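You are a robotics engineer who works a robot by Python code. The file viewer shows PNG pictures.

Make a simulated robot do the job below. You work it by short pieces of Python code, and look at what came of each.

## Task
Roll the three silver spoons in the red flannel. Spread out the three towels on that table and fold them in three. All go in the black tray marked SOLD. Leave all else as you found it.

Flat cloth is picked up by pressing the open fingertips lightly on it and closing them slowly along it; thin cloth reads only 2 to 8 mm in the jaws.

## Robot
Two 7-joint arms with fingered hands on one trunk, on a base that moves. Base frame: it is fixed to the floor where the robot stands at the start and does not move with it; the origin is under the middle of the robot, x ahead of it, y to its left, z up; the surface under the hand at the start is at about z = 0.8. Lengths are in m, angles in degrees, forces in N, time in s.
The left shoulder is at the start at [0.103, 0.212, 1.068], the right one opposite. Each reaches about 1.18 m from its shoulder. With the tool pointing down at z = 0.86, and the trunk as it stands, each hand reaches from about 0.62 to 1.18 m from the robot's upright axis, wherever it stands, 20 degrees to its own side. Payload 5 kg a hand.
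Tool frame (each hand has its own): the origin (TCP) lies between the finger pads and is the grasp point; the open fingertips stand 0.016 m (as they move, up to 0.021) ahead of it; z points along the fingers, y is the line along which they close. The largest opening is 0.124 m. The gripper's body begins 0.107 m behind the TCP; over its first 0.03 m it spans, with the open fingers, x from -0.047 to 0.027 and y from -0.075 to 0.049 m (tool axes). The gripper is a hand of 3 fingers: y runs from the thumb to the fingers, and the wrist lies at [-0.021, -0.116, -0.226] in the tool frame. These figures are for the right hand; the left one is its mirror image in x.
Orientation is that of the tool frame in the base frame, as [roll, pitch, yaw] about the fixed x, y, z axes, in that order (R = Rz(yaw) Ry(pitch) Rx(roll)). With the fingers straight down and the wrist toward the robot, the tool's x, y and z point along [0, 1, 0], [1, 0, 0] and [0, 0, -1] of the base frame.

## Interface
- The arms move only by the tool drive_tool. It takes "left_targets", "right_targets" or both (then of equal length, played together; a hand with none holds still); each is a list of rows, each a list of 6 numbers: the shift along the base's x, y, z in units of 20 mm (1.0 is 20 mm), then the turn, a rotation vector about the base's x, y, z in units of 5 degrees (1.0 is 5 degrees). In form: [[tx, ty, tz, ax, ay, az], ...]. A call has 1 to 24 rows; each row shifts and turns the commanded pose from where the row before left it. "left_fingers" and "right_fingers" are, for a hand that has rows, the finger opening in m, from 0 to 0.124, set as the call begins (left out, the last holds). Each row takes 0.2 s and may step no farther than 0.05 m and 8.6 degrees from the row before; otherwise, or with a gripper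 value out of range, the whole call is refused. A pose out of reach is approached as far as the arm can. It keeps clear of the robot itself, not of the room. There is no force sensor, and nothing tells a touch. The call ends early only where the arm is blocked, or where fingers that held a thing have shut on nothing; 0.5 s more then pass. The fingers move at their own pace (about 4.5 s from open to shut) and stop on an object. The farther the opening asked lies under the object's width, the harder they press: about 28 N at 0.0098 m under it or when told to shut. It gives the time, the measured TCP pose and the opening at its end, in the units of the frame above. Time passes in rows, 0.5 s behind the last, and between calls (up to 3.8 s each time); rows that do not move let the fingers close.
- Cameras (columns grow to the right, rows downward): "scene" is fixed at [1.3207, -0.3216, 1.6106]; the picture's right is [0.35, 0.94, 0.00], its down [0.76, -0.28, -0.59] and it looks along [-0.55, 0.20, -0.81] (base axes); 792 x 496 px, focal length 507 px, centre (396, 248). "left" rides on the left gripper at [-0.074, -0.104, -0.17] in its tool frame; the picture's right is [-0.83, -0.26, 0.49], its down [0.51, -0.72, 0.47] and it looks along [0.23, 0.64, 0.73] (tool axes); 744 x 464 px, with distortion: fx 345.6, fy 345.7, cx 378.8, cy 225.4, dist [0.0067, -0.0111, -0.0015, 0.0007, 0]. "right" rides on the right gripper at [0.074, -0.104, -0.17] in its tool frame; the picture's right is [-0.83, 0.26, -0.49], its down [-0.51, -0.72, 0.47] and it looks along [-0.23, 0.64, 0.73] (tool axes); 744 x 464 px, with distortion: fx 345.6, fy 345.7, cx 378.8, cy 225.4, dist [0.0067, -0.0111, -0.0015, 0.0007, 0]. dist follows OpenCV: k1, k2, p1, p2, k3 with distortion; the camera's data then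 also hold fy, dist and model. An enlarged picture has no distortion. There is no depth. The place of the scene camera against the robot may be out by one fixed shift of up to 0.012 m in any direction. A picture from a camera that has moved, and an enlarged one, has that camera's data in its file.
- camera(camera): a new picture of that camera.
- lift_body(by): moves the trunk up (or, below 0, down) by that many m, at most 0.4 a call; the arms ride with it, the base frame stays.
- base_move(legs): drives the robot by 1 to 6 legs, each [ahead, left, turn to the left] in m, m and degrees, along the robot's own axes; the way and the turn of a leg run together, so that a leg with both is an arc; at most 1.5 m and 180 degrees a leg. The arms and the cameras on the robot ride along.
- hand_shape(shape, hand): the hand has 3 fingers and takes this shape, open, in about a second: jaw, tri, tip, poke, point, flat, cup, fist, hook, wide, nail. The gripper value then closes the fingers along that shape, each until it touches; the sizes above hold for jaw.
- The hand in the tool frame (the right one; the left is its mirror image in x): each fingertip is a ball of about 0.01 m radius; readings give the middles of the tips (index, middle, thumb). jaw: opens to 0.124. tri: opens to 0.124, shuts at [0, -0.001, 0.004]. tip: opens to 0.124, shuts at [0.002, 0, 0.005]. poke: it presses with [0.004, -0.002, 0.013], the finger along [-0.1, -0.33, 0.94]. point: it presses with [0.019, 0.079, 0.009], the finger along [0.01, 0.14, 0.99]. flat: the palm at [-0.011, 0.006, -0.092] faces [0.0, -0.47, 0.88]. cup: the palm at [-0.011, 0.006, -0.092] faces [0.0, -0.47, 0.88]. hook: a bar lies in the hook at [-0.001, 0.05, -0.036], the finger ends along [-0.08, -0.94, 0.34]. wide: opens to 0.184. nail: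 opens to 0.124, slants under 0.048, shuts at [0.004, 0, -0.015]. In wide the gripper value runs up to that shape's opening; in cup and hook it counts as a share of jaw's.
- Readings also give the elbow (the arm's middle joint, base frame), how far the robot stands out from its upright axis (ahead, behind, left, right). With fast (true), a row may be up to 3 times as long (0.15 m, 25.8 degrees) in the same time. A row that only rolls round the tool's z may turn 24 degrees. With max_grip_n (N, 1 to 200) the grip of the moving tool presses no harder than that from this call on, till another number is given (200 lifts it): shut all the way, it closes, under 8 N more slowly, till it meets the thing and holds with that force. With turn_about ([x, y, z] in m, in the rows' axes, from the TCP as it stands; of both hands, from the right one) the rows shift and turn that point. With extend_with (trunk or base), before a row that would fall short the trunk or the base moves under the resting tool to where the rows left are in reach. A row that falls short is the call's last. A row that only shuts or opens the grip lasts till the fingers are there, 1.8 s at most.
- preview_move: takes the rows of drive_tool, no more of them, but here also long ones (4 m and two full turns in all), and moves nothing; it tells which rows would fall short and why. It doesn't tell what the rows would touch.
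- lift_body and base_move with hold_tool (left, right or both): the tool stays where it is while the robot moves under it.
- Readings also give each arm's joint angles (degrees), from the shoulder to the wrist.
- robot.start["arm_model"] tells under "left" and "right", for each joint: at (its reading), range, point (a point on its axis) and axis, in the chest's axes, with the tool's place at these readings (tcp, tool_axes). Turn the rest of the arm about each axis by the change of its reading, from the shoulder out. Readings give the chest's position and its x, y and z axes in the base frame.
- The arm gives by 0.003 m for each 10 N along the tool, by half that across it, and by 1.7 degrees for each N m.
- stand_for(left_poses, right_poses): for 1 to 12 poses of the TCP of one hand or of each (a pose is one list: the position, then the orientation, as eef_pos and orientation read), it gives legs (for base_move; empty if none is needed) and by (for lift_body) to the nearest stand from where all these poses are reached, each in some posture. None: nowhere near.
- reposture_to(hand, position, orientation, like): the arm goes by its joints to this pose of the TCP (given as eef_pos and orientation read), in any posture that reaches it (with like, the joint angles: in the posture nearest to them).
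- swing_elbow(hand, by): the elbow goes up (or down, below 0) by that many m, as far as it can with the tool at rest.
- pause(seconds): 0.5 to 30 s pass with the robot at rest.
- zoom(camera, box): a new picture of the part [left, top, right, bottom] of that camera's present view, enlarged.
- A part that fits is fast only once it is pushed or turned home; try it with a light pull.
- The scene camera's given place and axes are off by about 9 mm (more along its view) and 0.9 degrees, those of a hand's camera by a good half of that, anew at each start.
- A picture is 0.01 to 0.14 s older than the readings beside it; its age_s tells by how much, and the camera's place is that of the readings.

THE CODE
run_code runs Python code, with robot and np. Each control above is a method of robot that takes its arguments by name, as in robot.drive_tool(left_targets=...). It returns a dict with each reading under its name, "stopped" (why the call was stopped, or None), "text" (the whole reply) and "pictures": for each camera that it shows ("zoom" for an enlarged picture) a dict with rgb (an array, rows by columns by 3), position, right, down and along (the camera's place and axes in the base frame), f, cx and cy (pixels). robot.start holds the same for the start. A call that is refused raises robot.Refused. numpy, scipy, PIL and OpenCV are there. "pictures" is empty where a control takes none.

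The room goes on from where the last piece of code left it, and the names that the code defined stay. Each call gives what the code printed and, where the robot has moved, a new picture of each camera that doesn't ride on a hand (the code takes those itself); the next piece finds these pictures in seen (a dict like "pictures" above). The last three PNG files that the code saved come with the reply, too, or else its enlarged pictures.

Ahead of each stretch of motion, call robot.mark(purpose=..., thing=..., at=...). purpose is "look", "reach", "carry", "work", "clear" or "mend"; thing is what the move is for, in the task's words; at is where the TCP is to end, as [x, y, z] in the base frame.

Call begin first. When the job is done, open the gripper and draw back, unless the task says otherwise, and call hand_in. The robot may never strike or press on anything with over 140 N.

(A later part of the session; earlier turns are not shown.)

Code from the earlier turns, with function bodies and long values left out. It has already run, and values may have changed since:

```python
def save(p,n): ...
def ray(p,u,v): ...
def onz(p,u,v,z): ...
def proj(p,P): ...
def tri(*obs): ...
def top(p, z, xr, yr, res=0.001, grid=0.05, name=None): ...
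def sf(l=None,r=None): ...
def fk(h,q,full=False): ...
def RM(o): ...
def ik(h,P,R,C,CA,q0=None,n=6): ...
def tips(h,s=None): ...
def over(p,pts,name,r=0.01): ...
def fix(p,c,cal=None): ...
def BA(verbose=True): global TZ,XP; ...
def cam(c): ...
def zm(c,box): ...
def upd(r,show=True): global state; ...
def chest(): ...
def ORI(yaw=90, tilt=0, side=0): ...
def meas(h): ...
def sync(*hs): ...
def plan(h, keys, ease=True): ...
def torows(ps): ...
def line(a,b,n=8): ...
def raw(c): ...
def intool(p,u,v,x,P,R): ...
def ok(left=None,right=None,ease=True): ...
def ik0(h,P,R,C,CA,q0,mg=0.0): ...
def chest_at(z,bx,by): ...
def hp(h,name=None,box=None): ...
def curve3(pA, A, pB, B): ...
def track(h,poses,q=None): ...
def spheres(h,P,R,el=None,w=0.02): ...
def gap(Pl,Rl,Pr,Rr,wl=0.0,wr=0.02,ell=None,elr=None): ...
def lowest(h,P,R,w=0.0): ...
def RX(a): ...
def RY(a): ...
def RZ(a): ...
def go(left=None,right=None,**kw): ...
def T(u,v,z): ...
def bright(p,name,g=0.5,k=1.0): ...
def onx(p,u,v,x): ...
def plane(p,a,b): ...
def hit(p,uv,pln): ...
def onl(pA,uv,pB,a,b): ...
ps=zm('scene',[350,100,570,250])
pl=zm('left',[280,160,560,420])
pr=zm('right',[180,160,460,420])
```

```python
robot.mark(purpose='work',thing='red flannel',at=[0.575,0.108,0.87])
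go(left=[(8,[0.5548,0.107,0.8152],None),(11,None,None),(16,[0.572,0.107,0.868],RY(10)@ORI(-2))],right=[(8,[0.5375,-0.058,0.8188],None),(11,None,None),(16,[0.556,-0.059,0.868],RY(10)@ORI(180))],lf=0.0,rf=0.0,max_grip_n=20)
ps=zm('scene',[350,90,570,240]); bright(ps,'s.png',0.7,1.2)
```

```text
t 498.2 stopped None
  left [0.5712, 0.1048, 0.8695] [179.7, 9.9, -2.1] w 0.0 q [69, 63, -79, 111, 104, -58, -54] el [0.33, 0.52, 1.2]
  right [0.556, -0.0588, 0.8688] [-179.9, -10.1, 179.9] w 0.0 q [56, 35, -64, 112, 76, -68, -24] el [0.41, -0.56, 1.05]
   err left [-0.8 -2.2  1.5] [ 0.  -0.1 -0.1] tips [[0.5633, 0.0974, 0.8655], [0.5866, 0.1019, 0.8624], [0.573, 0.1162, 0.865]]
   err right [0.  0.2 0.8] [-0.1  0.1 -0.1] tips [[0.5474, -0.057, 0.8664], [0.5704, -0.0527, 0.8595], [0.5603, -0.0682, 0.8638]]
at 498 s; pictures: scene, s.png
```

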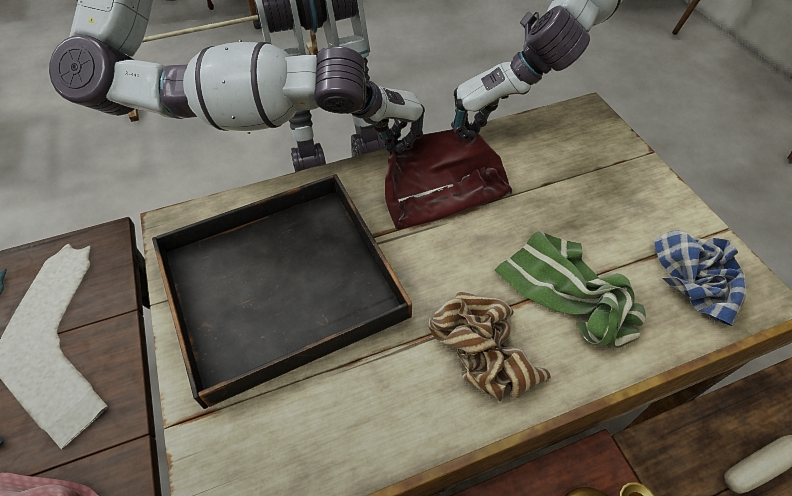

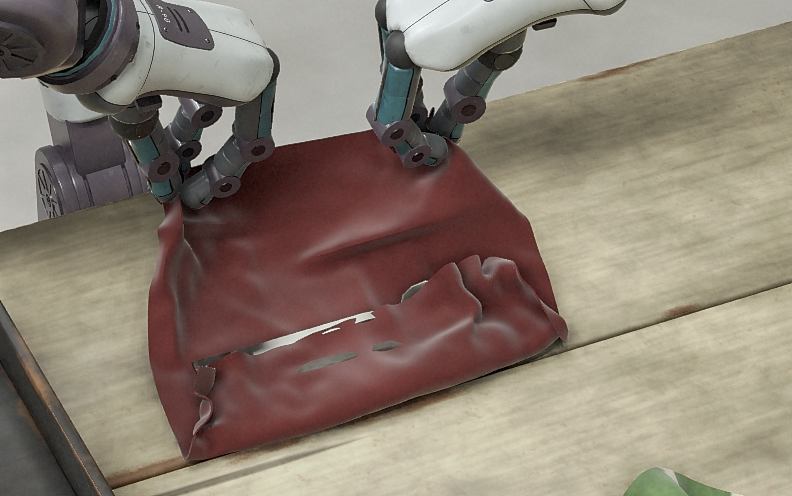

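```python
robot.mark(purpose='work',thing='red flannel',at=[0.79,0.095,0.845])
L=[(4,[0.622,0.103,0.912],RY(22)@ORI(0)),(8,[0.685,0.099,0.922],RY(32)@ORI(0)),(12,[0.745,0.097,0.886],RY(40)@ORI(0)),(17,[0.785,0.096,0.848],RY(42)@ORI(0))]
R=[(4,[0.615,-0.063,0.925],RY(22)@ORI(180)),(8,[0.69,-0.067,0.94],RY(32)@ORI(180)),(12,[0.76,-0.069,0.895],RY(40)@ORI(180)),(17,[0.803,-0.070,0.848],RY(42)@ORI(180))]
go(left=L,right=R)
pl=cam('left'); pr=cam('right'); ps=zm('scene',[350,120,590,280])
bright(pl,'l.png',0.7,1.1); bright(pr,'r.png',0.7,1.1); bright(ps,'s.png',0.7,1.2)
```

```text
t 502.2 stopped None
  left [0.7846, 0.0938, 0.8492] [-179.8, 41.9, 0.3] w 0.0 q [79, 23, -79, 36, 121, -100, -66] el [0.54, 0.27, 1.15]
  right [0.8034, -0.0703, 0.8485] [-179.9, -42.3, -180.0] w 0.0 q [79, -2, -61, 14, 102, -100, -64] el [0.56, -0.26, 1.16]
   err left [-0.4 -2.2  1.2] [ 0.1 -0.1  0.2] tips [[0.776, 0.0861, 0.8498], [0.794, 0.0916, 0.835], [0.7834, 0.1053, 0.8448]]
   err right [ 0.4 -0.3  0.5] [-0.1  0.3  0.1] tips [[0.7952, -0.07, 0.8518], [0.811, -0.0639, 0.8333], [0.8042, -0.0801, 0.8416]]
at 502 s; pictures: scene, l.png, r.png, s.png
```

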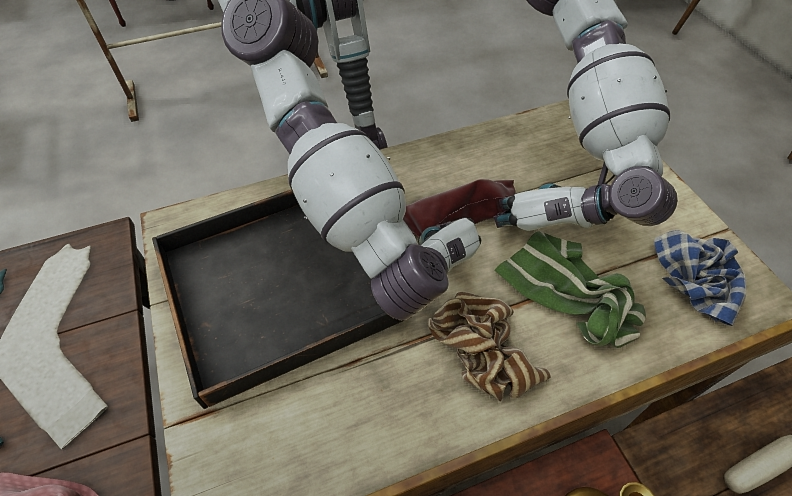

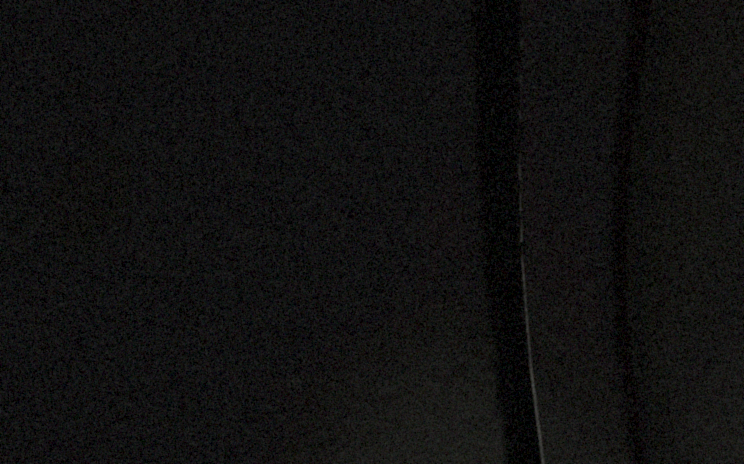

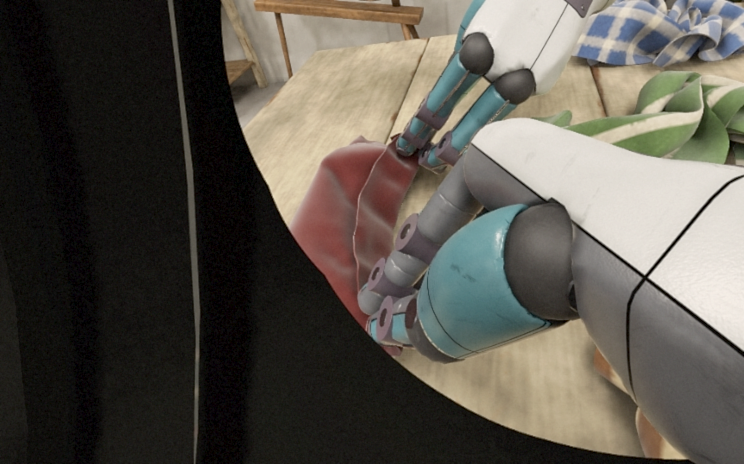

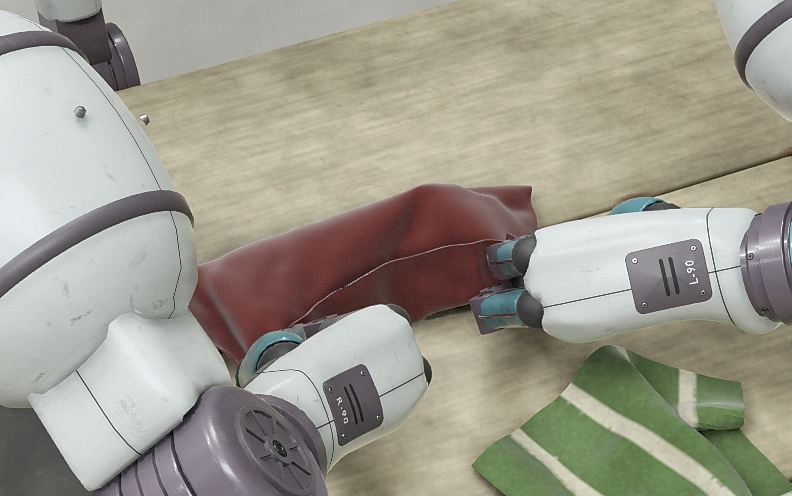

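```python
print('near sil',[np.round(onz(ps,*uv,z),3) for uv,z in [((200,265),0.815),((310,225),0.822),((425,185),0.83),((532,186),0.812)]])
print('far',[np.round(onz(ps,*uv,0.806),3) for uv in [(238,362),(415,322),(537,228)]])
print('left end near',tri((ps,532,186),(pr,362,137)),'bowl top',tri((ps,425,185),(pr,325,155)))
top(ps,0.815,(0.60,0.84),(-0.16,0.20),res=0.0005,grid=0.02,name='t1.png')
```

```text
near sil [array([ 0.684, -0.08 ,  0.815]), array([ 0.682, -0.001,  0.822]), array([0.682, 0.082, 0.83 ]), array([0.693, 0.159, 0.812])]
far [array([ 0.761, -0.082,  0.806]), array([0.77 , 0.036, 0.806]), array([0.725, 0.148, 0.806])]
left end near (array([0.7034, 0.1531, 0.8196]), [0.0031, 0.0031]) bowl top (array([0.7041, 0.0684, 0.8544]), [0.0014, 0.0014])
at 502 s; pictures: t1.png
```

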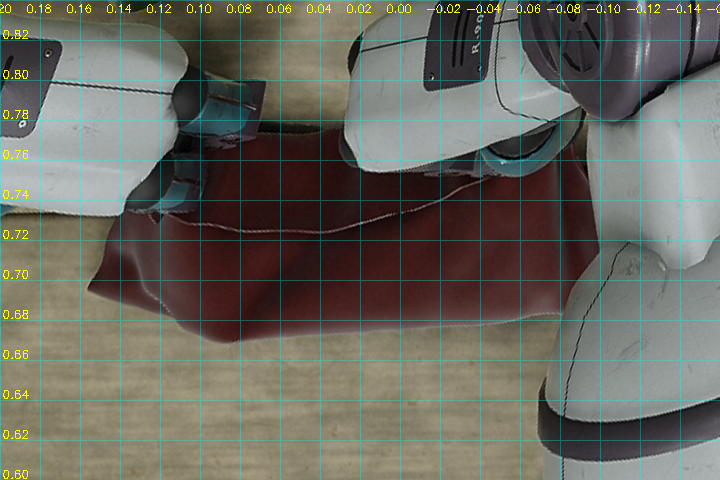

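```python
robot.mark(purpose='clear',thing='red flannel',at=[0.74,0.135,0.90])
go(left=[(3,[0.792,0.097,0.838],None)],right=[(3,[0.81,-0.071,0.84],None)],show=False)
go(left=[(7,[0.794,0.108,0.838],None),(9,None,None),(13,[0.80,0.118,0.885],RY(28)@ORI(5)),(24,[0.735,0.14,0.895],ORI(72))],right=[(7,[0.812,-0.083,0.84],None),(9,None,None),(13,[0.815,-0.092,0.888],RY(28)@ORI(175)),(24,[0.735,-0.105,0.895],ORI(108))],lf=0.055,rf=0.055)
pl=cam('left'); pr=cam('right'); ps=zm('scene',[360,130,560,270])
bright(pl,'l.png',0.7,1.1); bright(pr,'r.png',0.7,1.1); bright(ps,'s.png',0.7,1.2)
```

```text
PREVIEW right hand would fall short: row 2 (row 2: the arm is stretched; short by 0.006 m and 0.0 degrees; the last pose is in reach with the trunk moved by -0.1 m; with extend_with the robot looks for a place from which the rows are in reach)
left fingertips at the last pose, as now bent (base frame): [[0.782, 0.088, 0.839], [0.801, 0.092, 0.825], [0.79, 0.106, 0.834]]
right fingertips at the last pose, as now bent (base frame): [[0.802, -0.071, 0.842], [0.818, -0.065, 0.825], [0.811, -0.081, 0.833]]
Traceback (most recent call last):
  File "code185", line 2, in <module>
    go(left=[(3,[0.792,0.097,0.838],None)],right=[(3,[0.81,-0.071,0.84],None)],show=False)
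    ~~^^^^^^^^^^^^^^^^^^^^^^^^^^^^^^^^^^^^^^^^^^^^^^^^^^^^^^^^^^^^^^^^^^^^^^^^^^^^^^^^^^^^
  File "code93", line 13, in go
    return _go2(left=left,right=right,**kw)
  File "code34", line 14, in go
    if check and not kw.get('dry') and not ok(left,right,kw.get('ease',True)): raise RuntimeError('out of reach')
                                                                               ^^^^^^^^^^^^^^^^^^^^^^^^^^^^^^^^^^
RuntimeError: out of reach
at 503 s; pictures: scene
```

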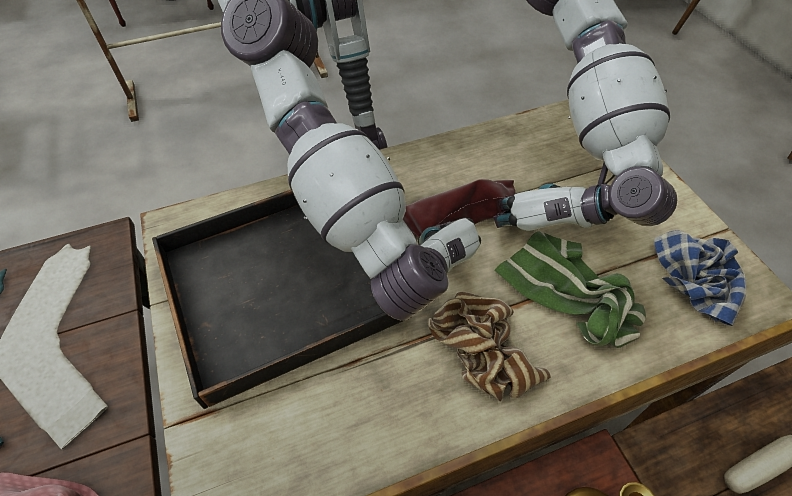

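```python
robot.mark(purpose='clear',thing='red flannel',at=[0.74,0.135,0.90])
go(left=[(3,[0.788,0.099,0.84],RY(40)@ORI(0)),(7,[0.789,0.108,0.84],None),(9,None,None),(13,[0.795,0.118,0.887],RY(26)@ORI(5)),(24,[0.735,0.14,0.895],ORI(72))],
   right=[(3,[0.803,-0.074,0.841],RY(39)@ORI(180)),(7,[0.803,-0.083,0.841],None),(9,None,None),(13,[0.808,-0.092,0.889],RY(25)@ORI(175)),(24,[0.735,-0.105,0.895],ORI(108))],lf=0.055,rf=0.055)
pl=cam('left'); pr=cam('right'); ps=zm('scene',[360,130,560,270])
bright(pl,'l.png',0.7,1.1); bright(pr,'r.png',0.7,1.1); bright(ps,'s.png',0.7,1.2)
```

```text
t 507.8 stopped None
  left [0.7338, 0.138, 0.8957] [-180.0, 0.0, 71.9] w 0.0559 q [75, 62, -83, 115, 42, -50, 48] el [0.35, 0.52, 1.22]
  right [0.735, -0.1051, 0.8955] [179.9, -0.2, 108.0] w 0.0546 q [61, 34, -66, 112, 28, -74, 51] el [0.43, -0.56, 1.07]
   err left [-1.2 -2.   0.7] [ 0.   0.  -0.1] tips [[0.7665, 0.118, 0.8908], [0.7733, 0.1413, 0.8914], [0.6962, 0.1502, 0.8926]]
   err right [ 0.  -0.1  0.5] [ 0.2 -0.  -0. ] tips [[0.7675, -0.0851, 0.8905], [0.7756, -0.1087, 0.891], [0.6973, -0.1175, 0.8923]]
at 508 s; pictures: scene, l.png, r.png, s.png
```

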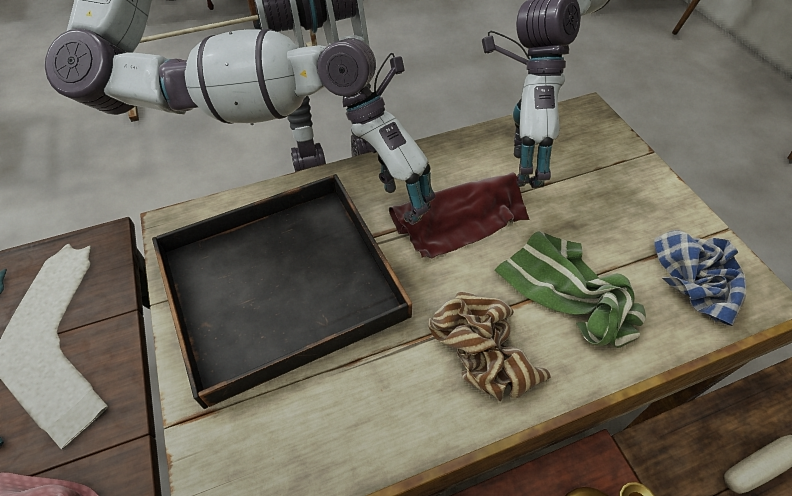

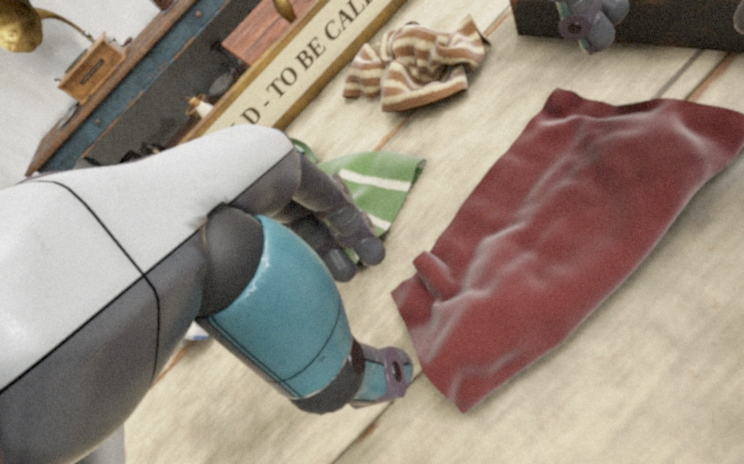

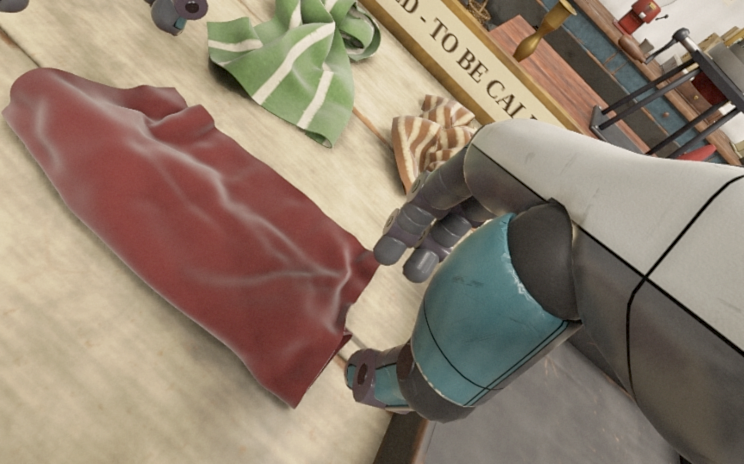

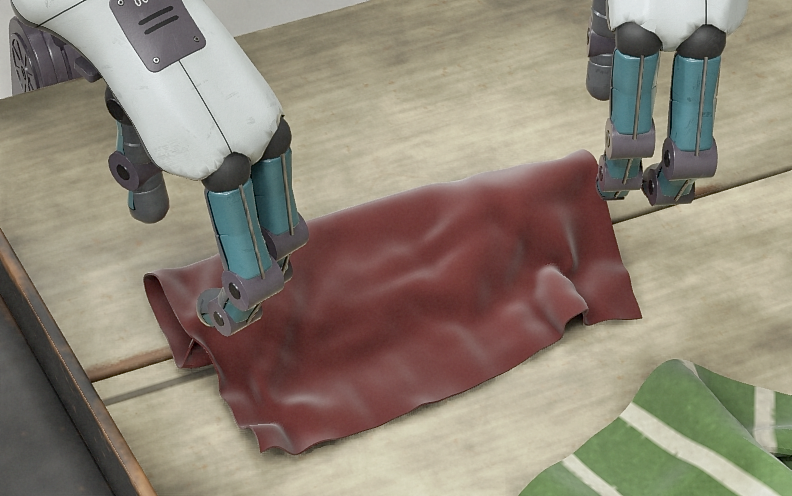

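```python
top(ps,0.812,(0.64,0.85),(-0.16,0.19),res=0.0004,grid=0.02,name='t1.png')
top(pr,0.812,(0.64,0.85),(-0.16,0.19),res=0.0004,grid=0.02,name='t2.png')
z=zm('scene',[382,195,432,255]); bright(z,'s.png',0.6,1.4)
```

```text
at 508 s; pictures: t1.png, t2.png, s.png
```

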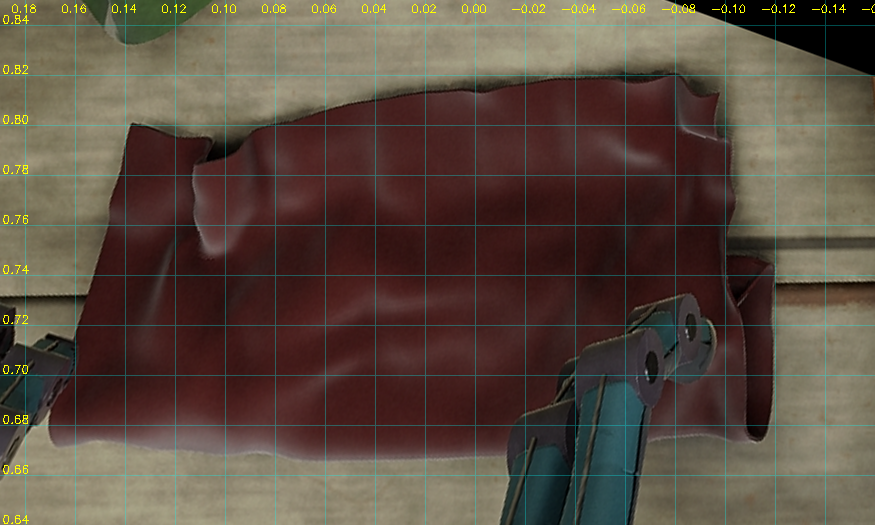

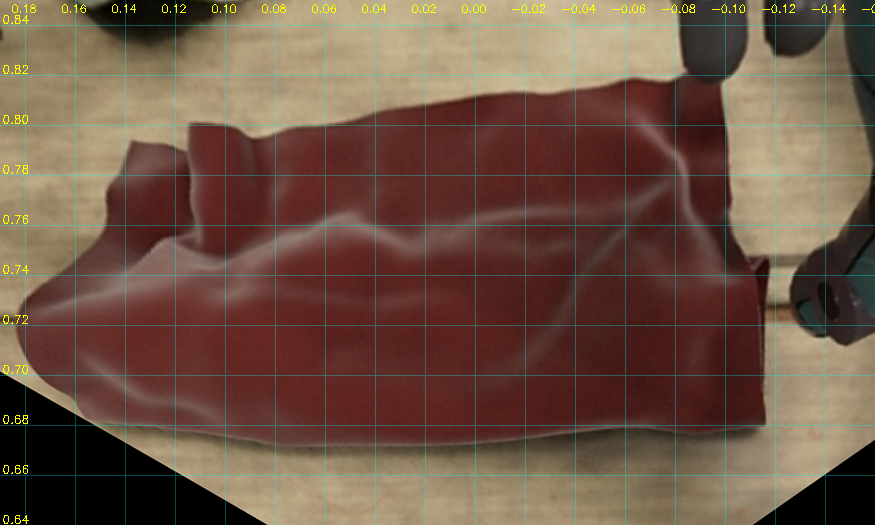

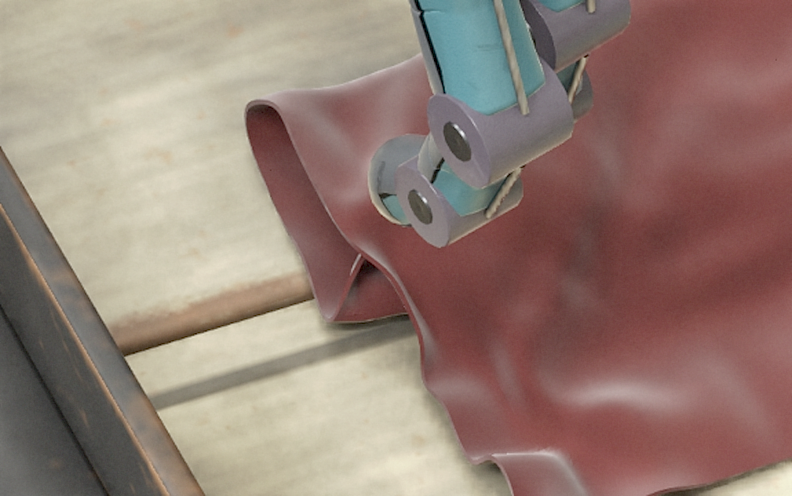

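```python
robot.mark(purpose='reach',thing='red flannel roll',at=[0.712,-0.102,0.82])
go(left=[(5,[0.712,0.131,0.85],ORI(88,-1)),(9,[0.712,0.131,0.8158],None)],right=[(5,[0.712,-0.103,0.852],ORI(91,-1)),(9,[0.712,-0.103,0.8195],None)],lf=0.072,rf=0.072)
pl=zm('left',[260,130,640,464]); pr=zm('right',[110,130,490,464])
bright(pl,'l.png',0.7,1.1); bright(pr,'r.png',0.7,1.1)
```

```text
t 510.1 stopped None
  left [0.7113, 0.1284, 0.8169] [179.2, 0.2, 88.0] w 0.0691 q [65, 58, -82, 114, 23, -58, 72] el [0.35, 0.5, 1.17]
  right [0.7124, -0.1036, 0.8195] [178.9, -0.2, 91.2] w 0.0697 q [54, 31, -68, 110, 12, -81, 68] el [0.4, -0.53, 1.02]
   err left [-0.7 -2.6  1.1] [-0.2  0.2 -0. ] tips [[0.7573, 0.1168, 0.8125], [0.7566, 0.1424, 0.8134], [0.6642, 0.1305, 0.8129]]
   err right [ 0.4 -0.6 -0. ] [ 0.2 -0.1  0.2] tips [[0.757, -0.0938, 0.8151], [0.7584, -0.1197, 0.8152], [0.6653, -0.1047, 0.8167]]
at 510 s; pictures: scene, l.png, r.png
```

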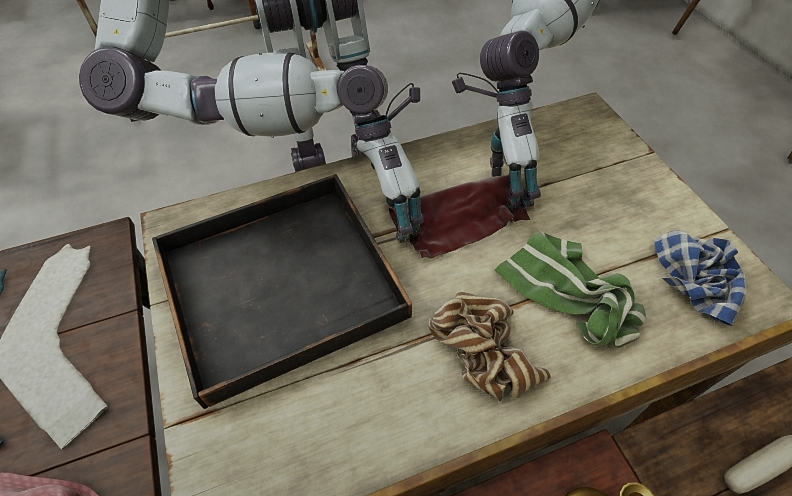

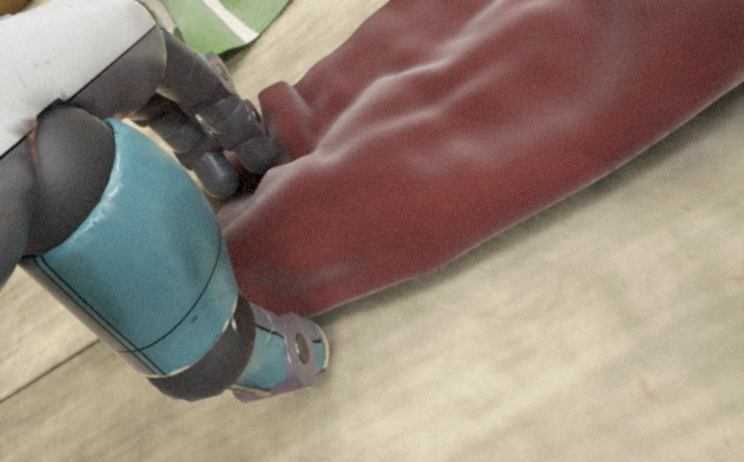

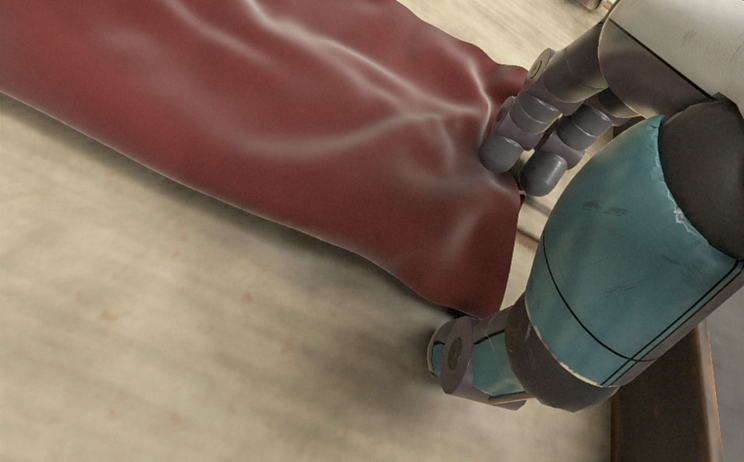

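```python
go(left=[(13,[0.712,0.131,0.8162],None),(16,None,None)],right=[(2,[0.712,-0.1005,0.8185],None),(13,[0.712,-0.1005,0.819],None),(16,None,None)],lf=0.0,rf=0.0,max_grip_n=20)
robot.mark(purpose='carry',thing='red flannel roll',at=[0.712,-0.103,0.865])
go(left=[(7,[0.712,0.134,0.862],None)],right=[(7,[0.712,-0.102,0.865],None)])
pl=zm('left',[260,130,700,464]); pr=zm('right',[60,130,490,464]); ps=zm('scene',[360,130,560,270])
bright(pl,'l.png',0.7,1.1); bright(pr,'r.png',0.7,1.1); bright(ps,'s.png',0.7,1.2)
```

```text
t 513.8 stopped None
  left [0.7111, 0.1285, 0.817] [179.2, 0.2, 88.0] w 0.0 q [65, 58, -82, 114, 23, -58, 72] el [0.35, 0.5, 1.17]
  right [0.7125, -0.0999, 0.8209] [178.9, -0.3, 91.2] w 0.0 q [54, 30, -68, 110, 12, -81, 68] el [0.4, -0.53, 1.02]
   err left [-0.9 -2.5  0.8] [-0.2  0.2 -0. ] tips [[0.7173, 0.1189, 0.811], [0.7158, 0.1427, 0.8138], [0.6997, 0.1299, 0.8129]]
   err right [0.5 0.6 1.9] [ 0.3 -0.1  0.2] tips [[0.7183, -0.0958, 0.8162], [0.7114, -0.1147, 0.817], [0.6988, -0.1024, 0.8155]]
t 515.7 stopped None
  left [0.7116, 0.1307, 0.8627] [179.2, 0.2, 87.9] w 0.0 q [68, 60, -81, 118, 27, -61, 70] el [0.35, 0.51, 1.19]
  right [0.7124, -0.1019, 0.8652] [178.9, -0.2, 91.1] w 0.0 q [56, 31, -66, 114, 15, -85, 67] el [0.42, -0.53, 1.03]
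   err left [-0.4 -3.3  0.7] [-0.2  0.2 -0.1] tips [[0.718, 0.1263, 0.8564], [0.7183, 0.1457, 0.8589], [0.703, 0.1367, 0.8593]]
   err right [0.4 0.1 0.2] [ 0.2 -0.1  0.1] tips [[0.7182, -0.0978, 0.8605], [0.7113, -0.1167, 0.8613], [0.6987, -0.1043, 0.8598]]
at 516 s; pictures: scene, l.png, r.png, s.png
```

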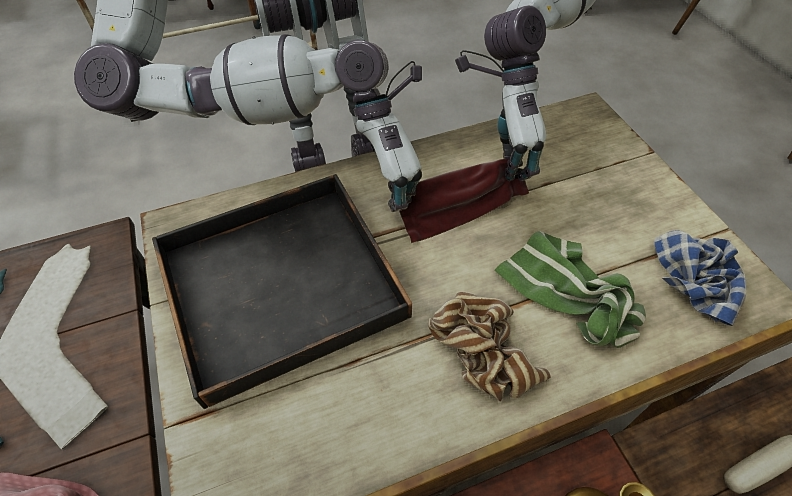

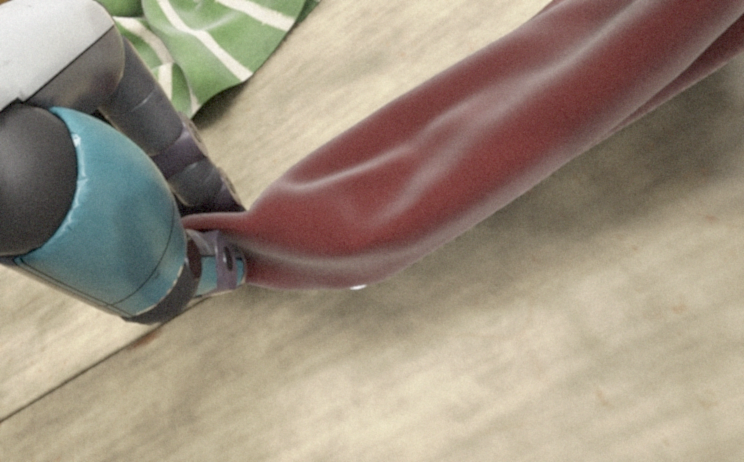

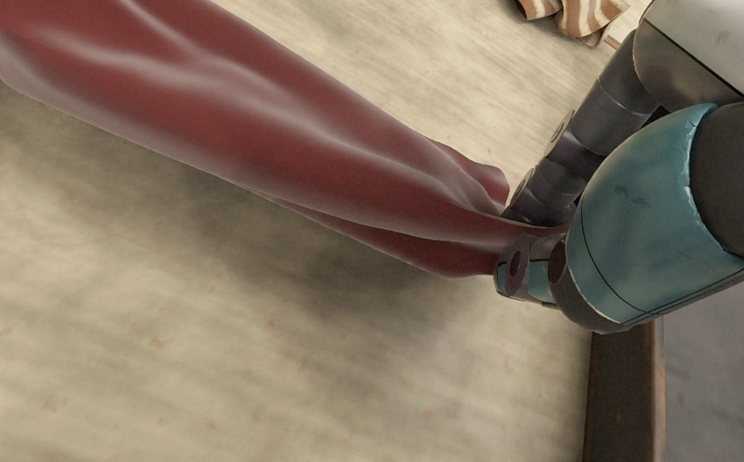

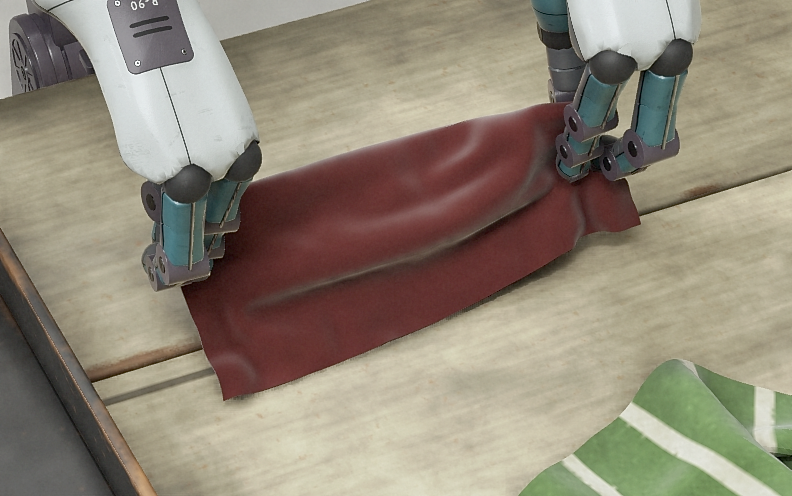

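```python
robot.mark(purpose='carry',thing='red flannel roll',at=[0.724,-0.478,0.93])
go(left=[(6,[0.711,0.11,0.945],None),(19,[0.70,-0.215,0.952],ORI(96)),(23,[0.70,-0.241,0.93],None)],right=[(6,[0.713,-0.126,0.948],None),(19,[0.724,-0.45,0.954],ORI(96)),(23,[0.724,-0.476,0.932],None)])
pl=zm('left',[260,130,700,464]); pr=zm('right',[60,130,490,464]); ps=zm('scene',[155,150,375,300])
bright(pl,'l.png',0.7,1.1); bright(pr,'r.png',0.7,1.1); bright(ps,'s.png',0.7,1.3)
```

```text
t 520.8 stopped None
  left [0.6993, -0.2439, 0.93] [179.9, 0.0, 96.1] w 0.0 q [76, 16, -83, 107, 26, -98, 90] el [0.54, 0.2, 1.12]
  right [0.7239, -0.4765, 0.9322] [180.0, 0.0, 95.7] w 0.0 q [52, 72, -52, 115, 47, -54, 42] el [0.25, -0.76, 1.22]
   err left [-0.7 -2.9  0. ] [ 0.  -0.1  0.1] tips [[0.7056, -0.2475, 0.9236], [0.7038, -0.2281, 0.9262], [0.6892, -0.2402, 0.926]]
   err right [-0.1 -0.5  0.2] [ 0.  -0.  -0.3] tips [[0.7293, -0.4719, 0.9274], [0.7239, -0.4914, 0.9284], [0.7104, -0.4801, 0.9271]]
at 521 s; pictures: scene, l.png, r.png, s.png
```

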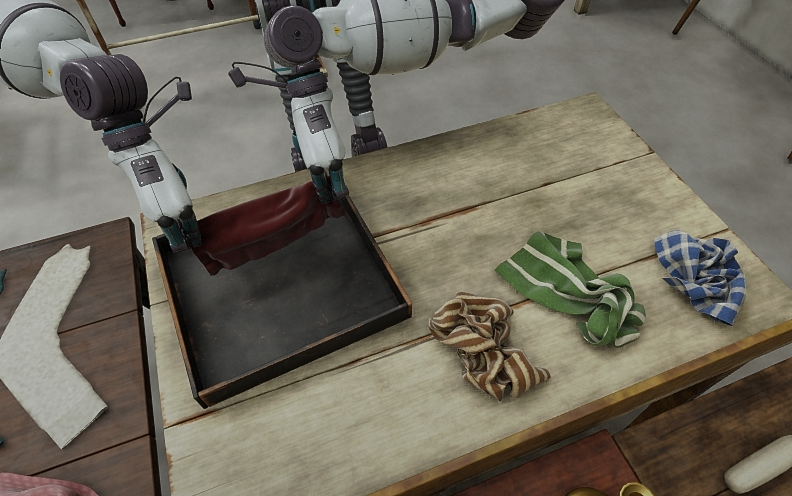

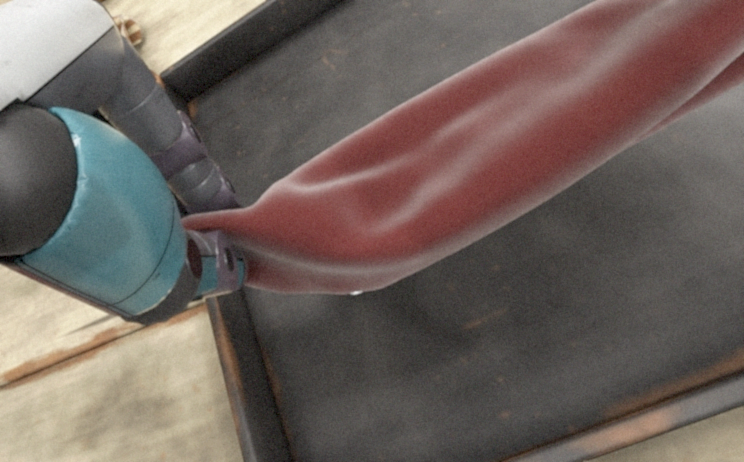

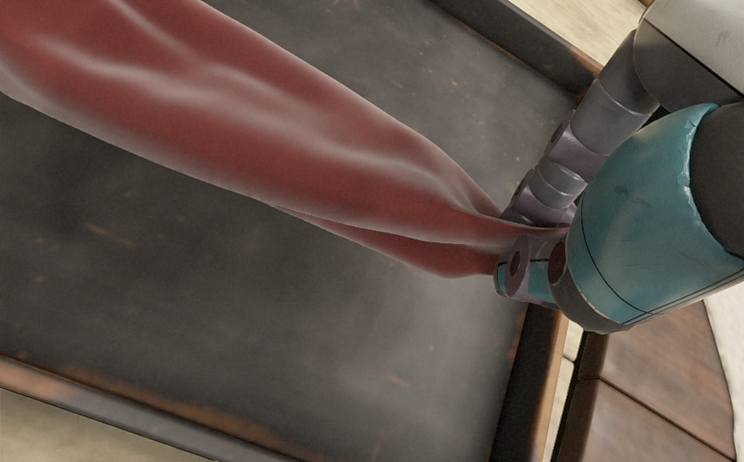

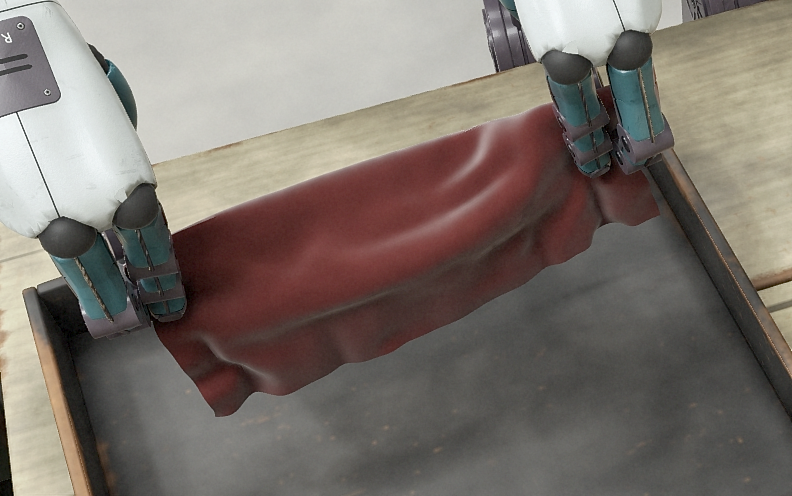

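```python
for uv in [(217,416),(280,395),(400,346),(565,262),(658,215)]:
    print(uv,[onx(ps,*uv,x) for x in (0.72,0.735,0.75,0.765)])
print('far sil',[np.round(onz(pr,350,100,z),3) for z in (0.90,0.915)],[np.round(onz(pl,400,105,z),3) for z in (0.90,0.915)])
print('near sil',[np.round(onz(pr,455,277,z),3) for z in (0.88,0.90)],[np.round(onz(pl,365,292,z),3) for z in (0.88,0.90)])
```

```text
(217, 416) [array([ 0.72 , -0.478,  0.816]), array([ 0.735, -0.474,  0.836]), array([ 0.75 , -0.47 ,  0.855]), array([ 0.765, -0.466,  0.875])]
(280, 395) [array([ 0.72 , -0.442,  0.818]), array([ 0.735, -0.439,  0.838]), array([ 0.75 , -0.436,  0.858]), array([ 0.765, -0.433,  0.878])]
(400, 346) [array([ 0.72 , -0.372,  0.832]), array([ 0.735, -0.37 ,  0.851]), array([ 0.75 , -0.369,  0.87 ]), array([ 0.765, -0.368,  0.89 ])]
(565, 262) [array([ 0.72 , -0.272,  0.864]), array([ 0.735, -0.273,  0.883]), array([ 0.75 , -0.274,  0.901]), array([ 0.765, -0.275,  0.92 ])]
(658, 215) [array([ 0.72 , -0.216,  0.882]), array([ 0.735, -0.219,  0.9  ]), array([ 0.75 , -0.221,  0.918]), array([ 0.765, -0.224,  0.936])]
far sil [array([ 0.749, -0.378,  0.9  ]), array([ 0.739, -0.38 ,  0.915])] [array([ 0.745, -0.335,  0.9  ]), array([ 0.734, -0.334,  0.915])]
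near sil [array([ 0.712, -0.469,  0.88 ]), array([ 0.704, -0.463,  0.9  ])] [array([ 0.674, -0.284,  0.88 ]), array([ 0.668, -0.288,  0.9  ])]
at 521 s; pictures: none, as the robot has not moved
```

```python
robot.mark(purpose='carry',thing='red flannel roll',at=[0.862,-0.462,0.836])
L=[(5,[0.712,-0.24,0.888],None),(15,[0.80,-0.231,0.857],ORI(96,10)),(20,[0.838,-0.228,0.835],ORI(96,12))]
R=[(5,[0.736,-0.475,0.895],None),(15,[0.824,-0.466,0.861],ORI(96,10)),(20,[0.862,-0.461,0.839],ORI(96,12))]
go(left=L,right=R)
pl=zm('left',[260,100,700,464]); pr=zm('right',[60,100,490,464]); ps=zm('scene',[180,215,400,365])
bright(pl,'l.png',0.7,1.1); bright(pr,'r.png',0.7,1.1); bright(ps,'s.png',0.7,1.3)
```

```text
t 525.6 stopped None
  left [0.8375, -0.2307, 0.8355] [-168.0, -0.2, 96.2] w 0.0 q [76, 10, -80, 76, 38, -79, 73] el [0.55, 0.16, 1.12]
  right [0.8623, -0.4615, 0.8391] [-168.1, 0.1, 96.1] w 0.0 q [63, 49, -57, 82, 55, -62, 22] el [0.39, -0.65, 1.13]
   err left [-0.5 -2.7  0.5] [0.2 0.  0.2] tips [[0.8424, -0.2345, 0.828], [0.841, -0.215, 0.8306], [0.8267, -0.227, 0.8336]]
   err right [ 0.3 -0.5  0.1] [-0.1 -0.1  0.1] tips [[0.8665, -0.457, 0.8332], [0.8616, -0.4765, 0.8357], [0.8481, -0.4652, 0.837]]
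at 526 s; pictures: scene, l.png, r.png, s.png
```

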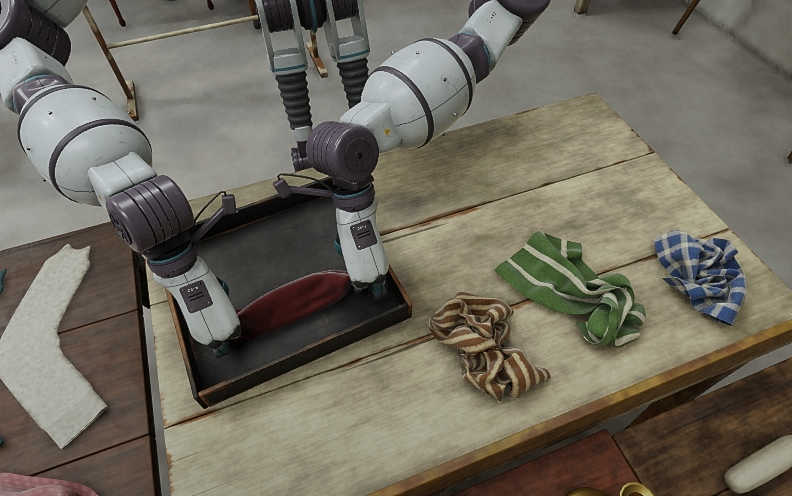

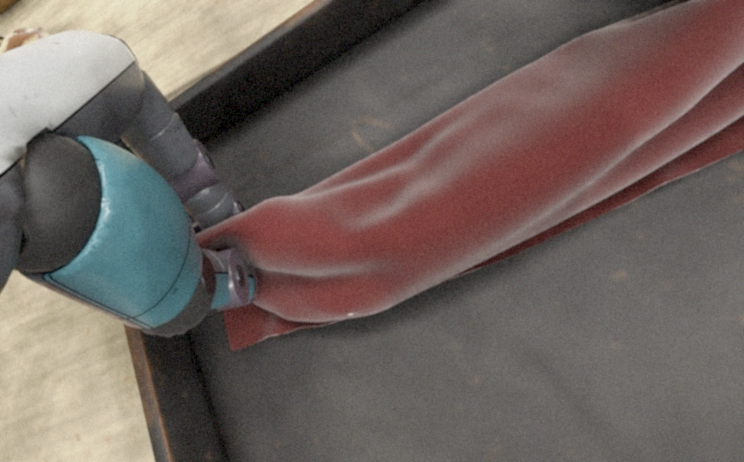

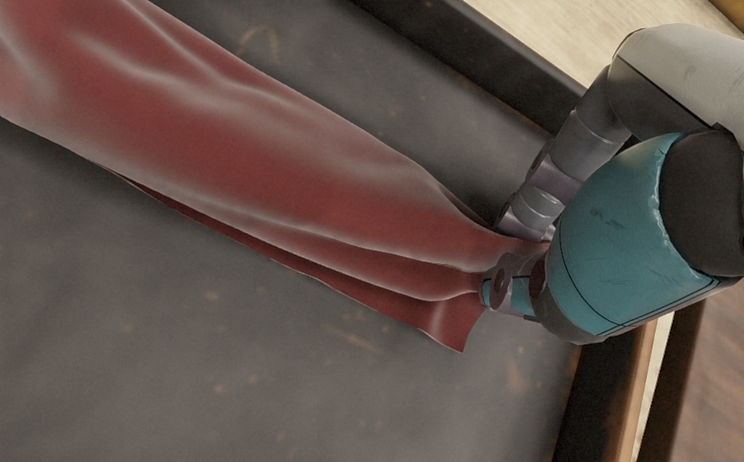

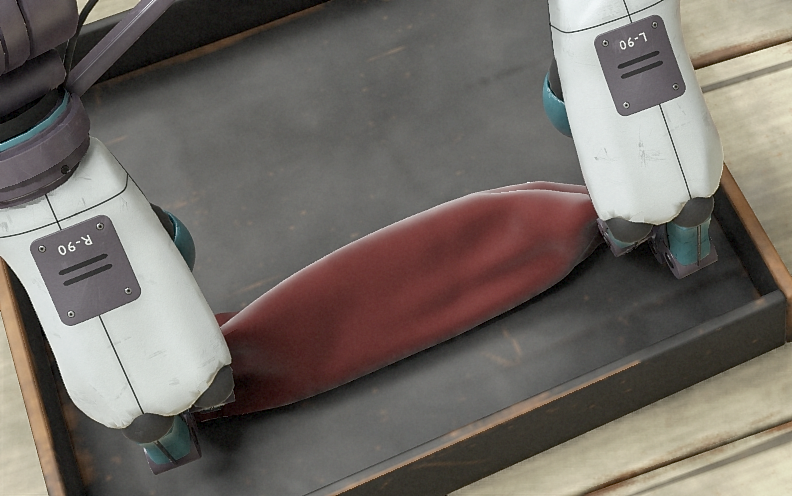

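```python
robot.mark(purpose='clear',thing='red flannel roll',at=[0.85,-0.462,0.93])
go(left=[(3,[0.845,-0.228,0.834],ORI(96,4)),(9,None,None),(16,[0.835,-0.21,0.935],ORI(85,0))],right=[(3,[0.869,-0.461,0.838],ORI(96,4)),(9,None,None),(16,[0.85,-0.46,0.935],ORI(98,0))],lf=0.04,rf=0.04)
pl=cam('left'); pr=cam('right'); ps=zm('scene',[180,215,400,365])
bright(pl,'l.png',0.7,1.1); bright(pr,'r.png',0.7,1.1); bright(ps,'s.png',0.7,1.3)
```

```text
t 529.8 stopped None
  left [0.8339, -0.2119, 0.9359] [-179.6, 0.0, 84.9] w 0.0405 q [80, 18, -80, 92, 33, -78, 70] el [0.55, 0.23, 1.16]
  right [0.8501, -0.4597, 0.9352] [-179.6, -0.2, 98.2] w 0.0407 q [62, 57, -53, 96, 52, -58, 28] el [0.34, -0.7, 1.17]
   err left [-1.1 -1.9  0.9] [ 0.   0.4 -0.1] tips [[0.863, -0.2222, 0.9304], [0.865, -0.1987, 0.9311], [0.8018, -0.2094, 0.9326]]
   err right [0.1 0.3 0.2] [0.1 0.4 0.2] tips [[0.8792, -0.4472, 0.9299], [0.8826, -0.4703, 0.9288], [0.8191, -0.464, 0.9325]]
at 530 s; pictures: scene, l.png, r.png, s.png
```

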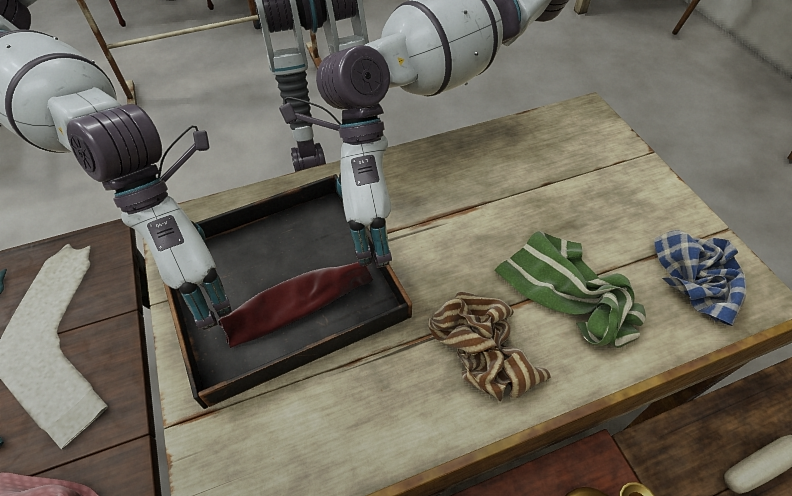

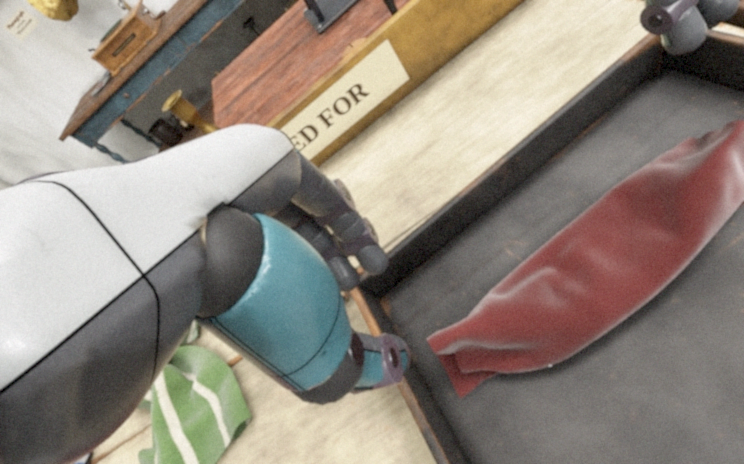

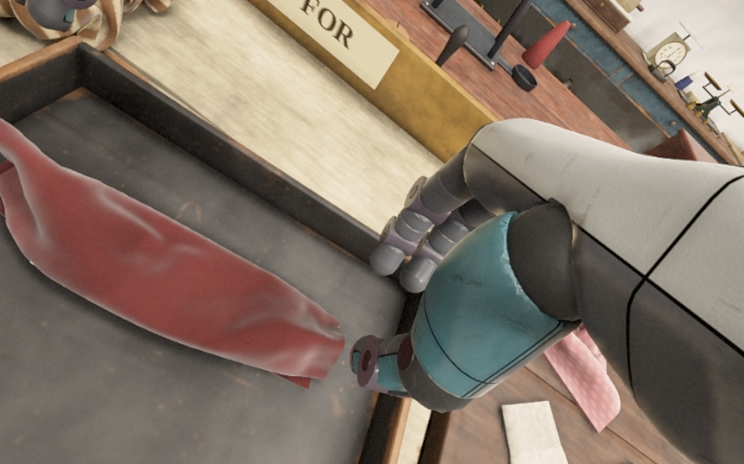

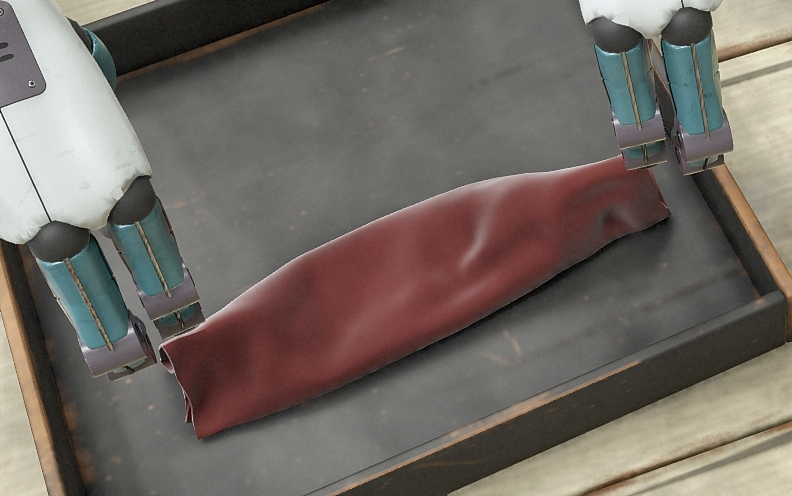

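```python
zg=zm('scene',[485,220,665,360]); save(zg,'g.png')
zb=zm('scene',[415,280,565,410]); save(zb,'b.png')
zc=zm('scene',[635,220,765,335]); save(zc,'c.png')
sc=zm('scene',[140,160,430,420])
print([np.round(onz(sc,*uv,0.853),3) for uv in []])
```

```text
[]
at 530 s; pictures: g.png, b.png, c.png
```

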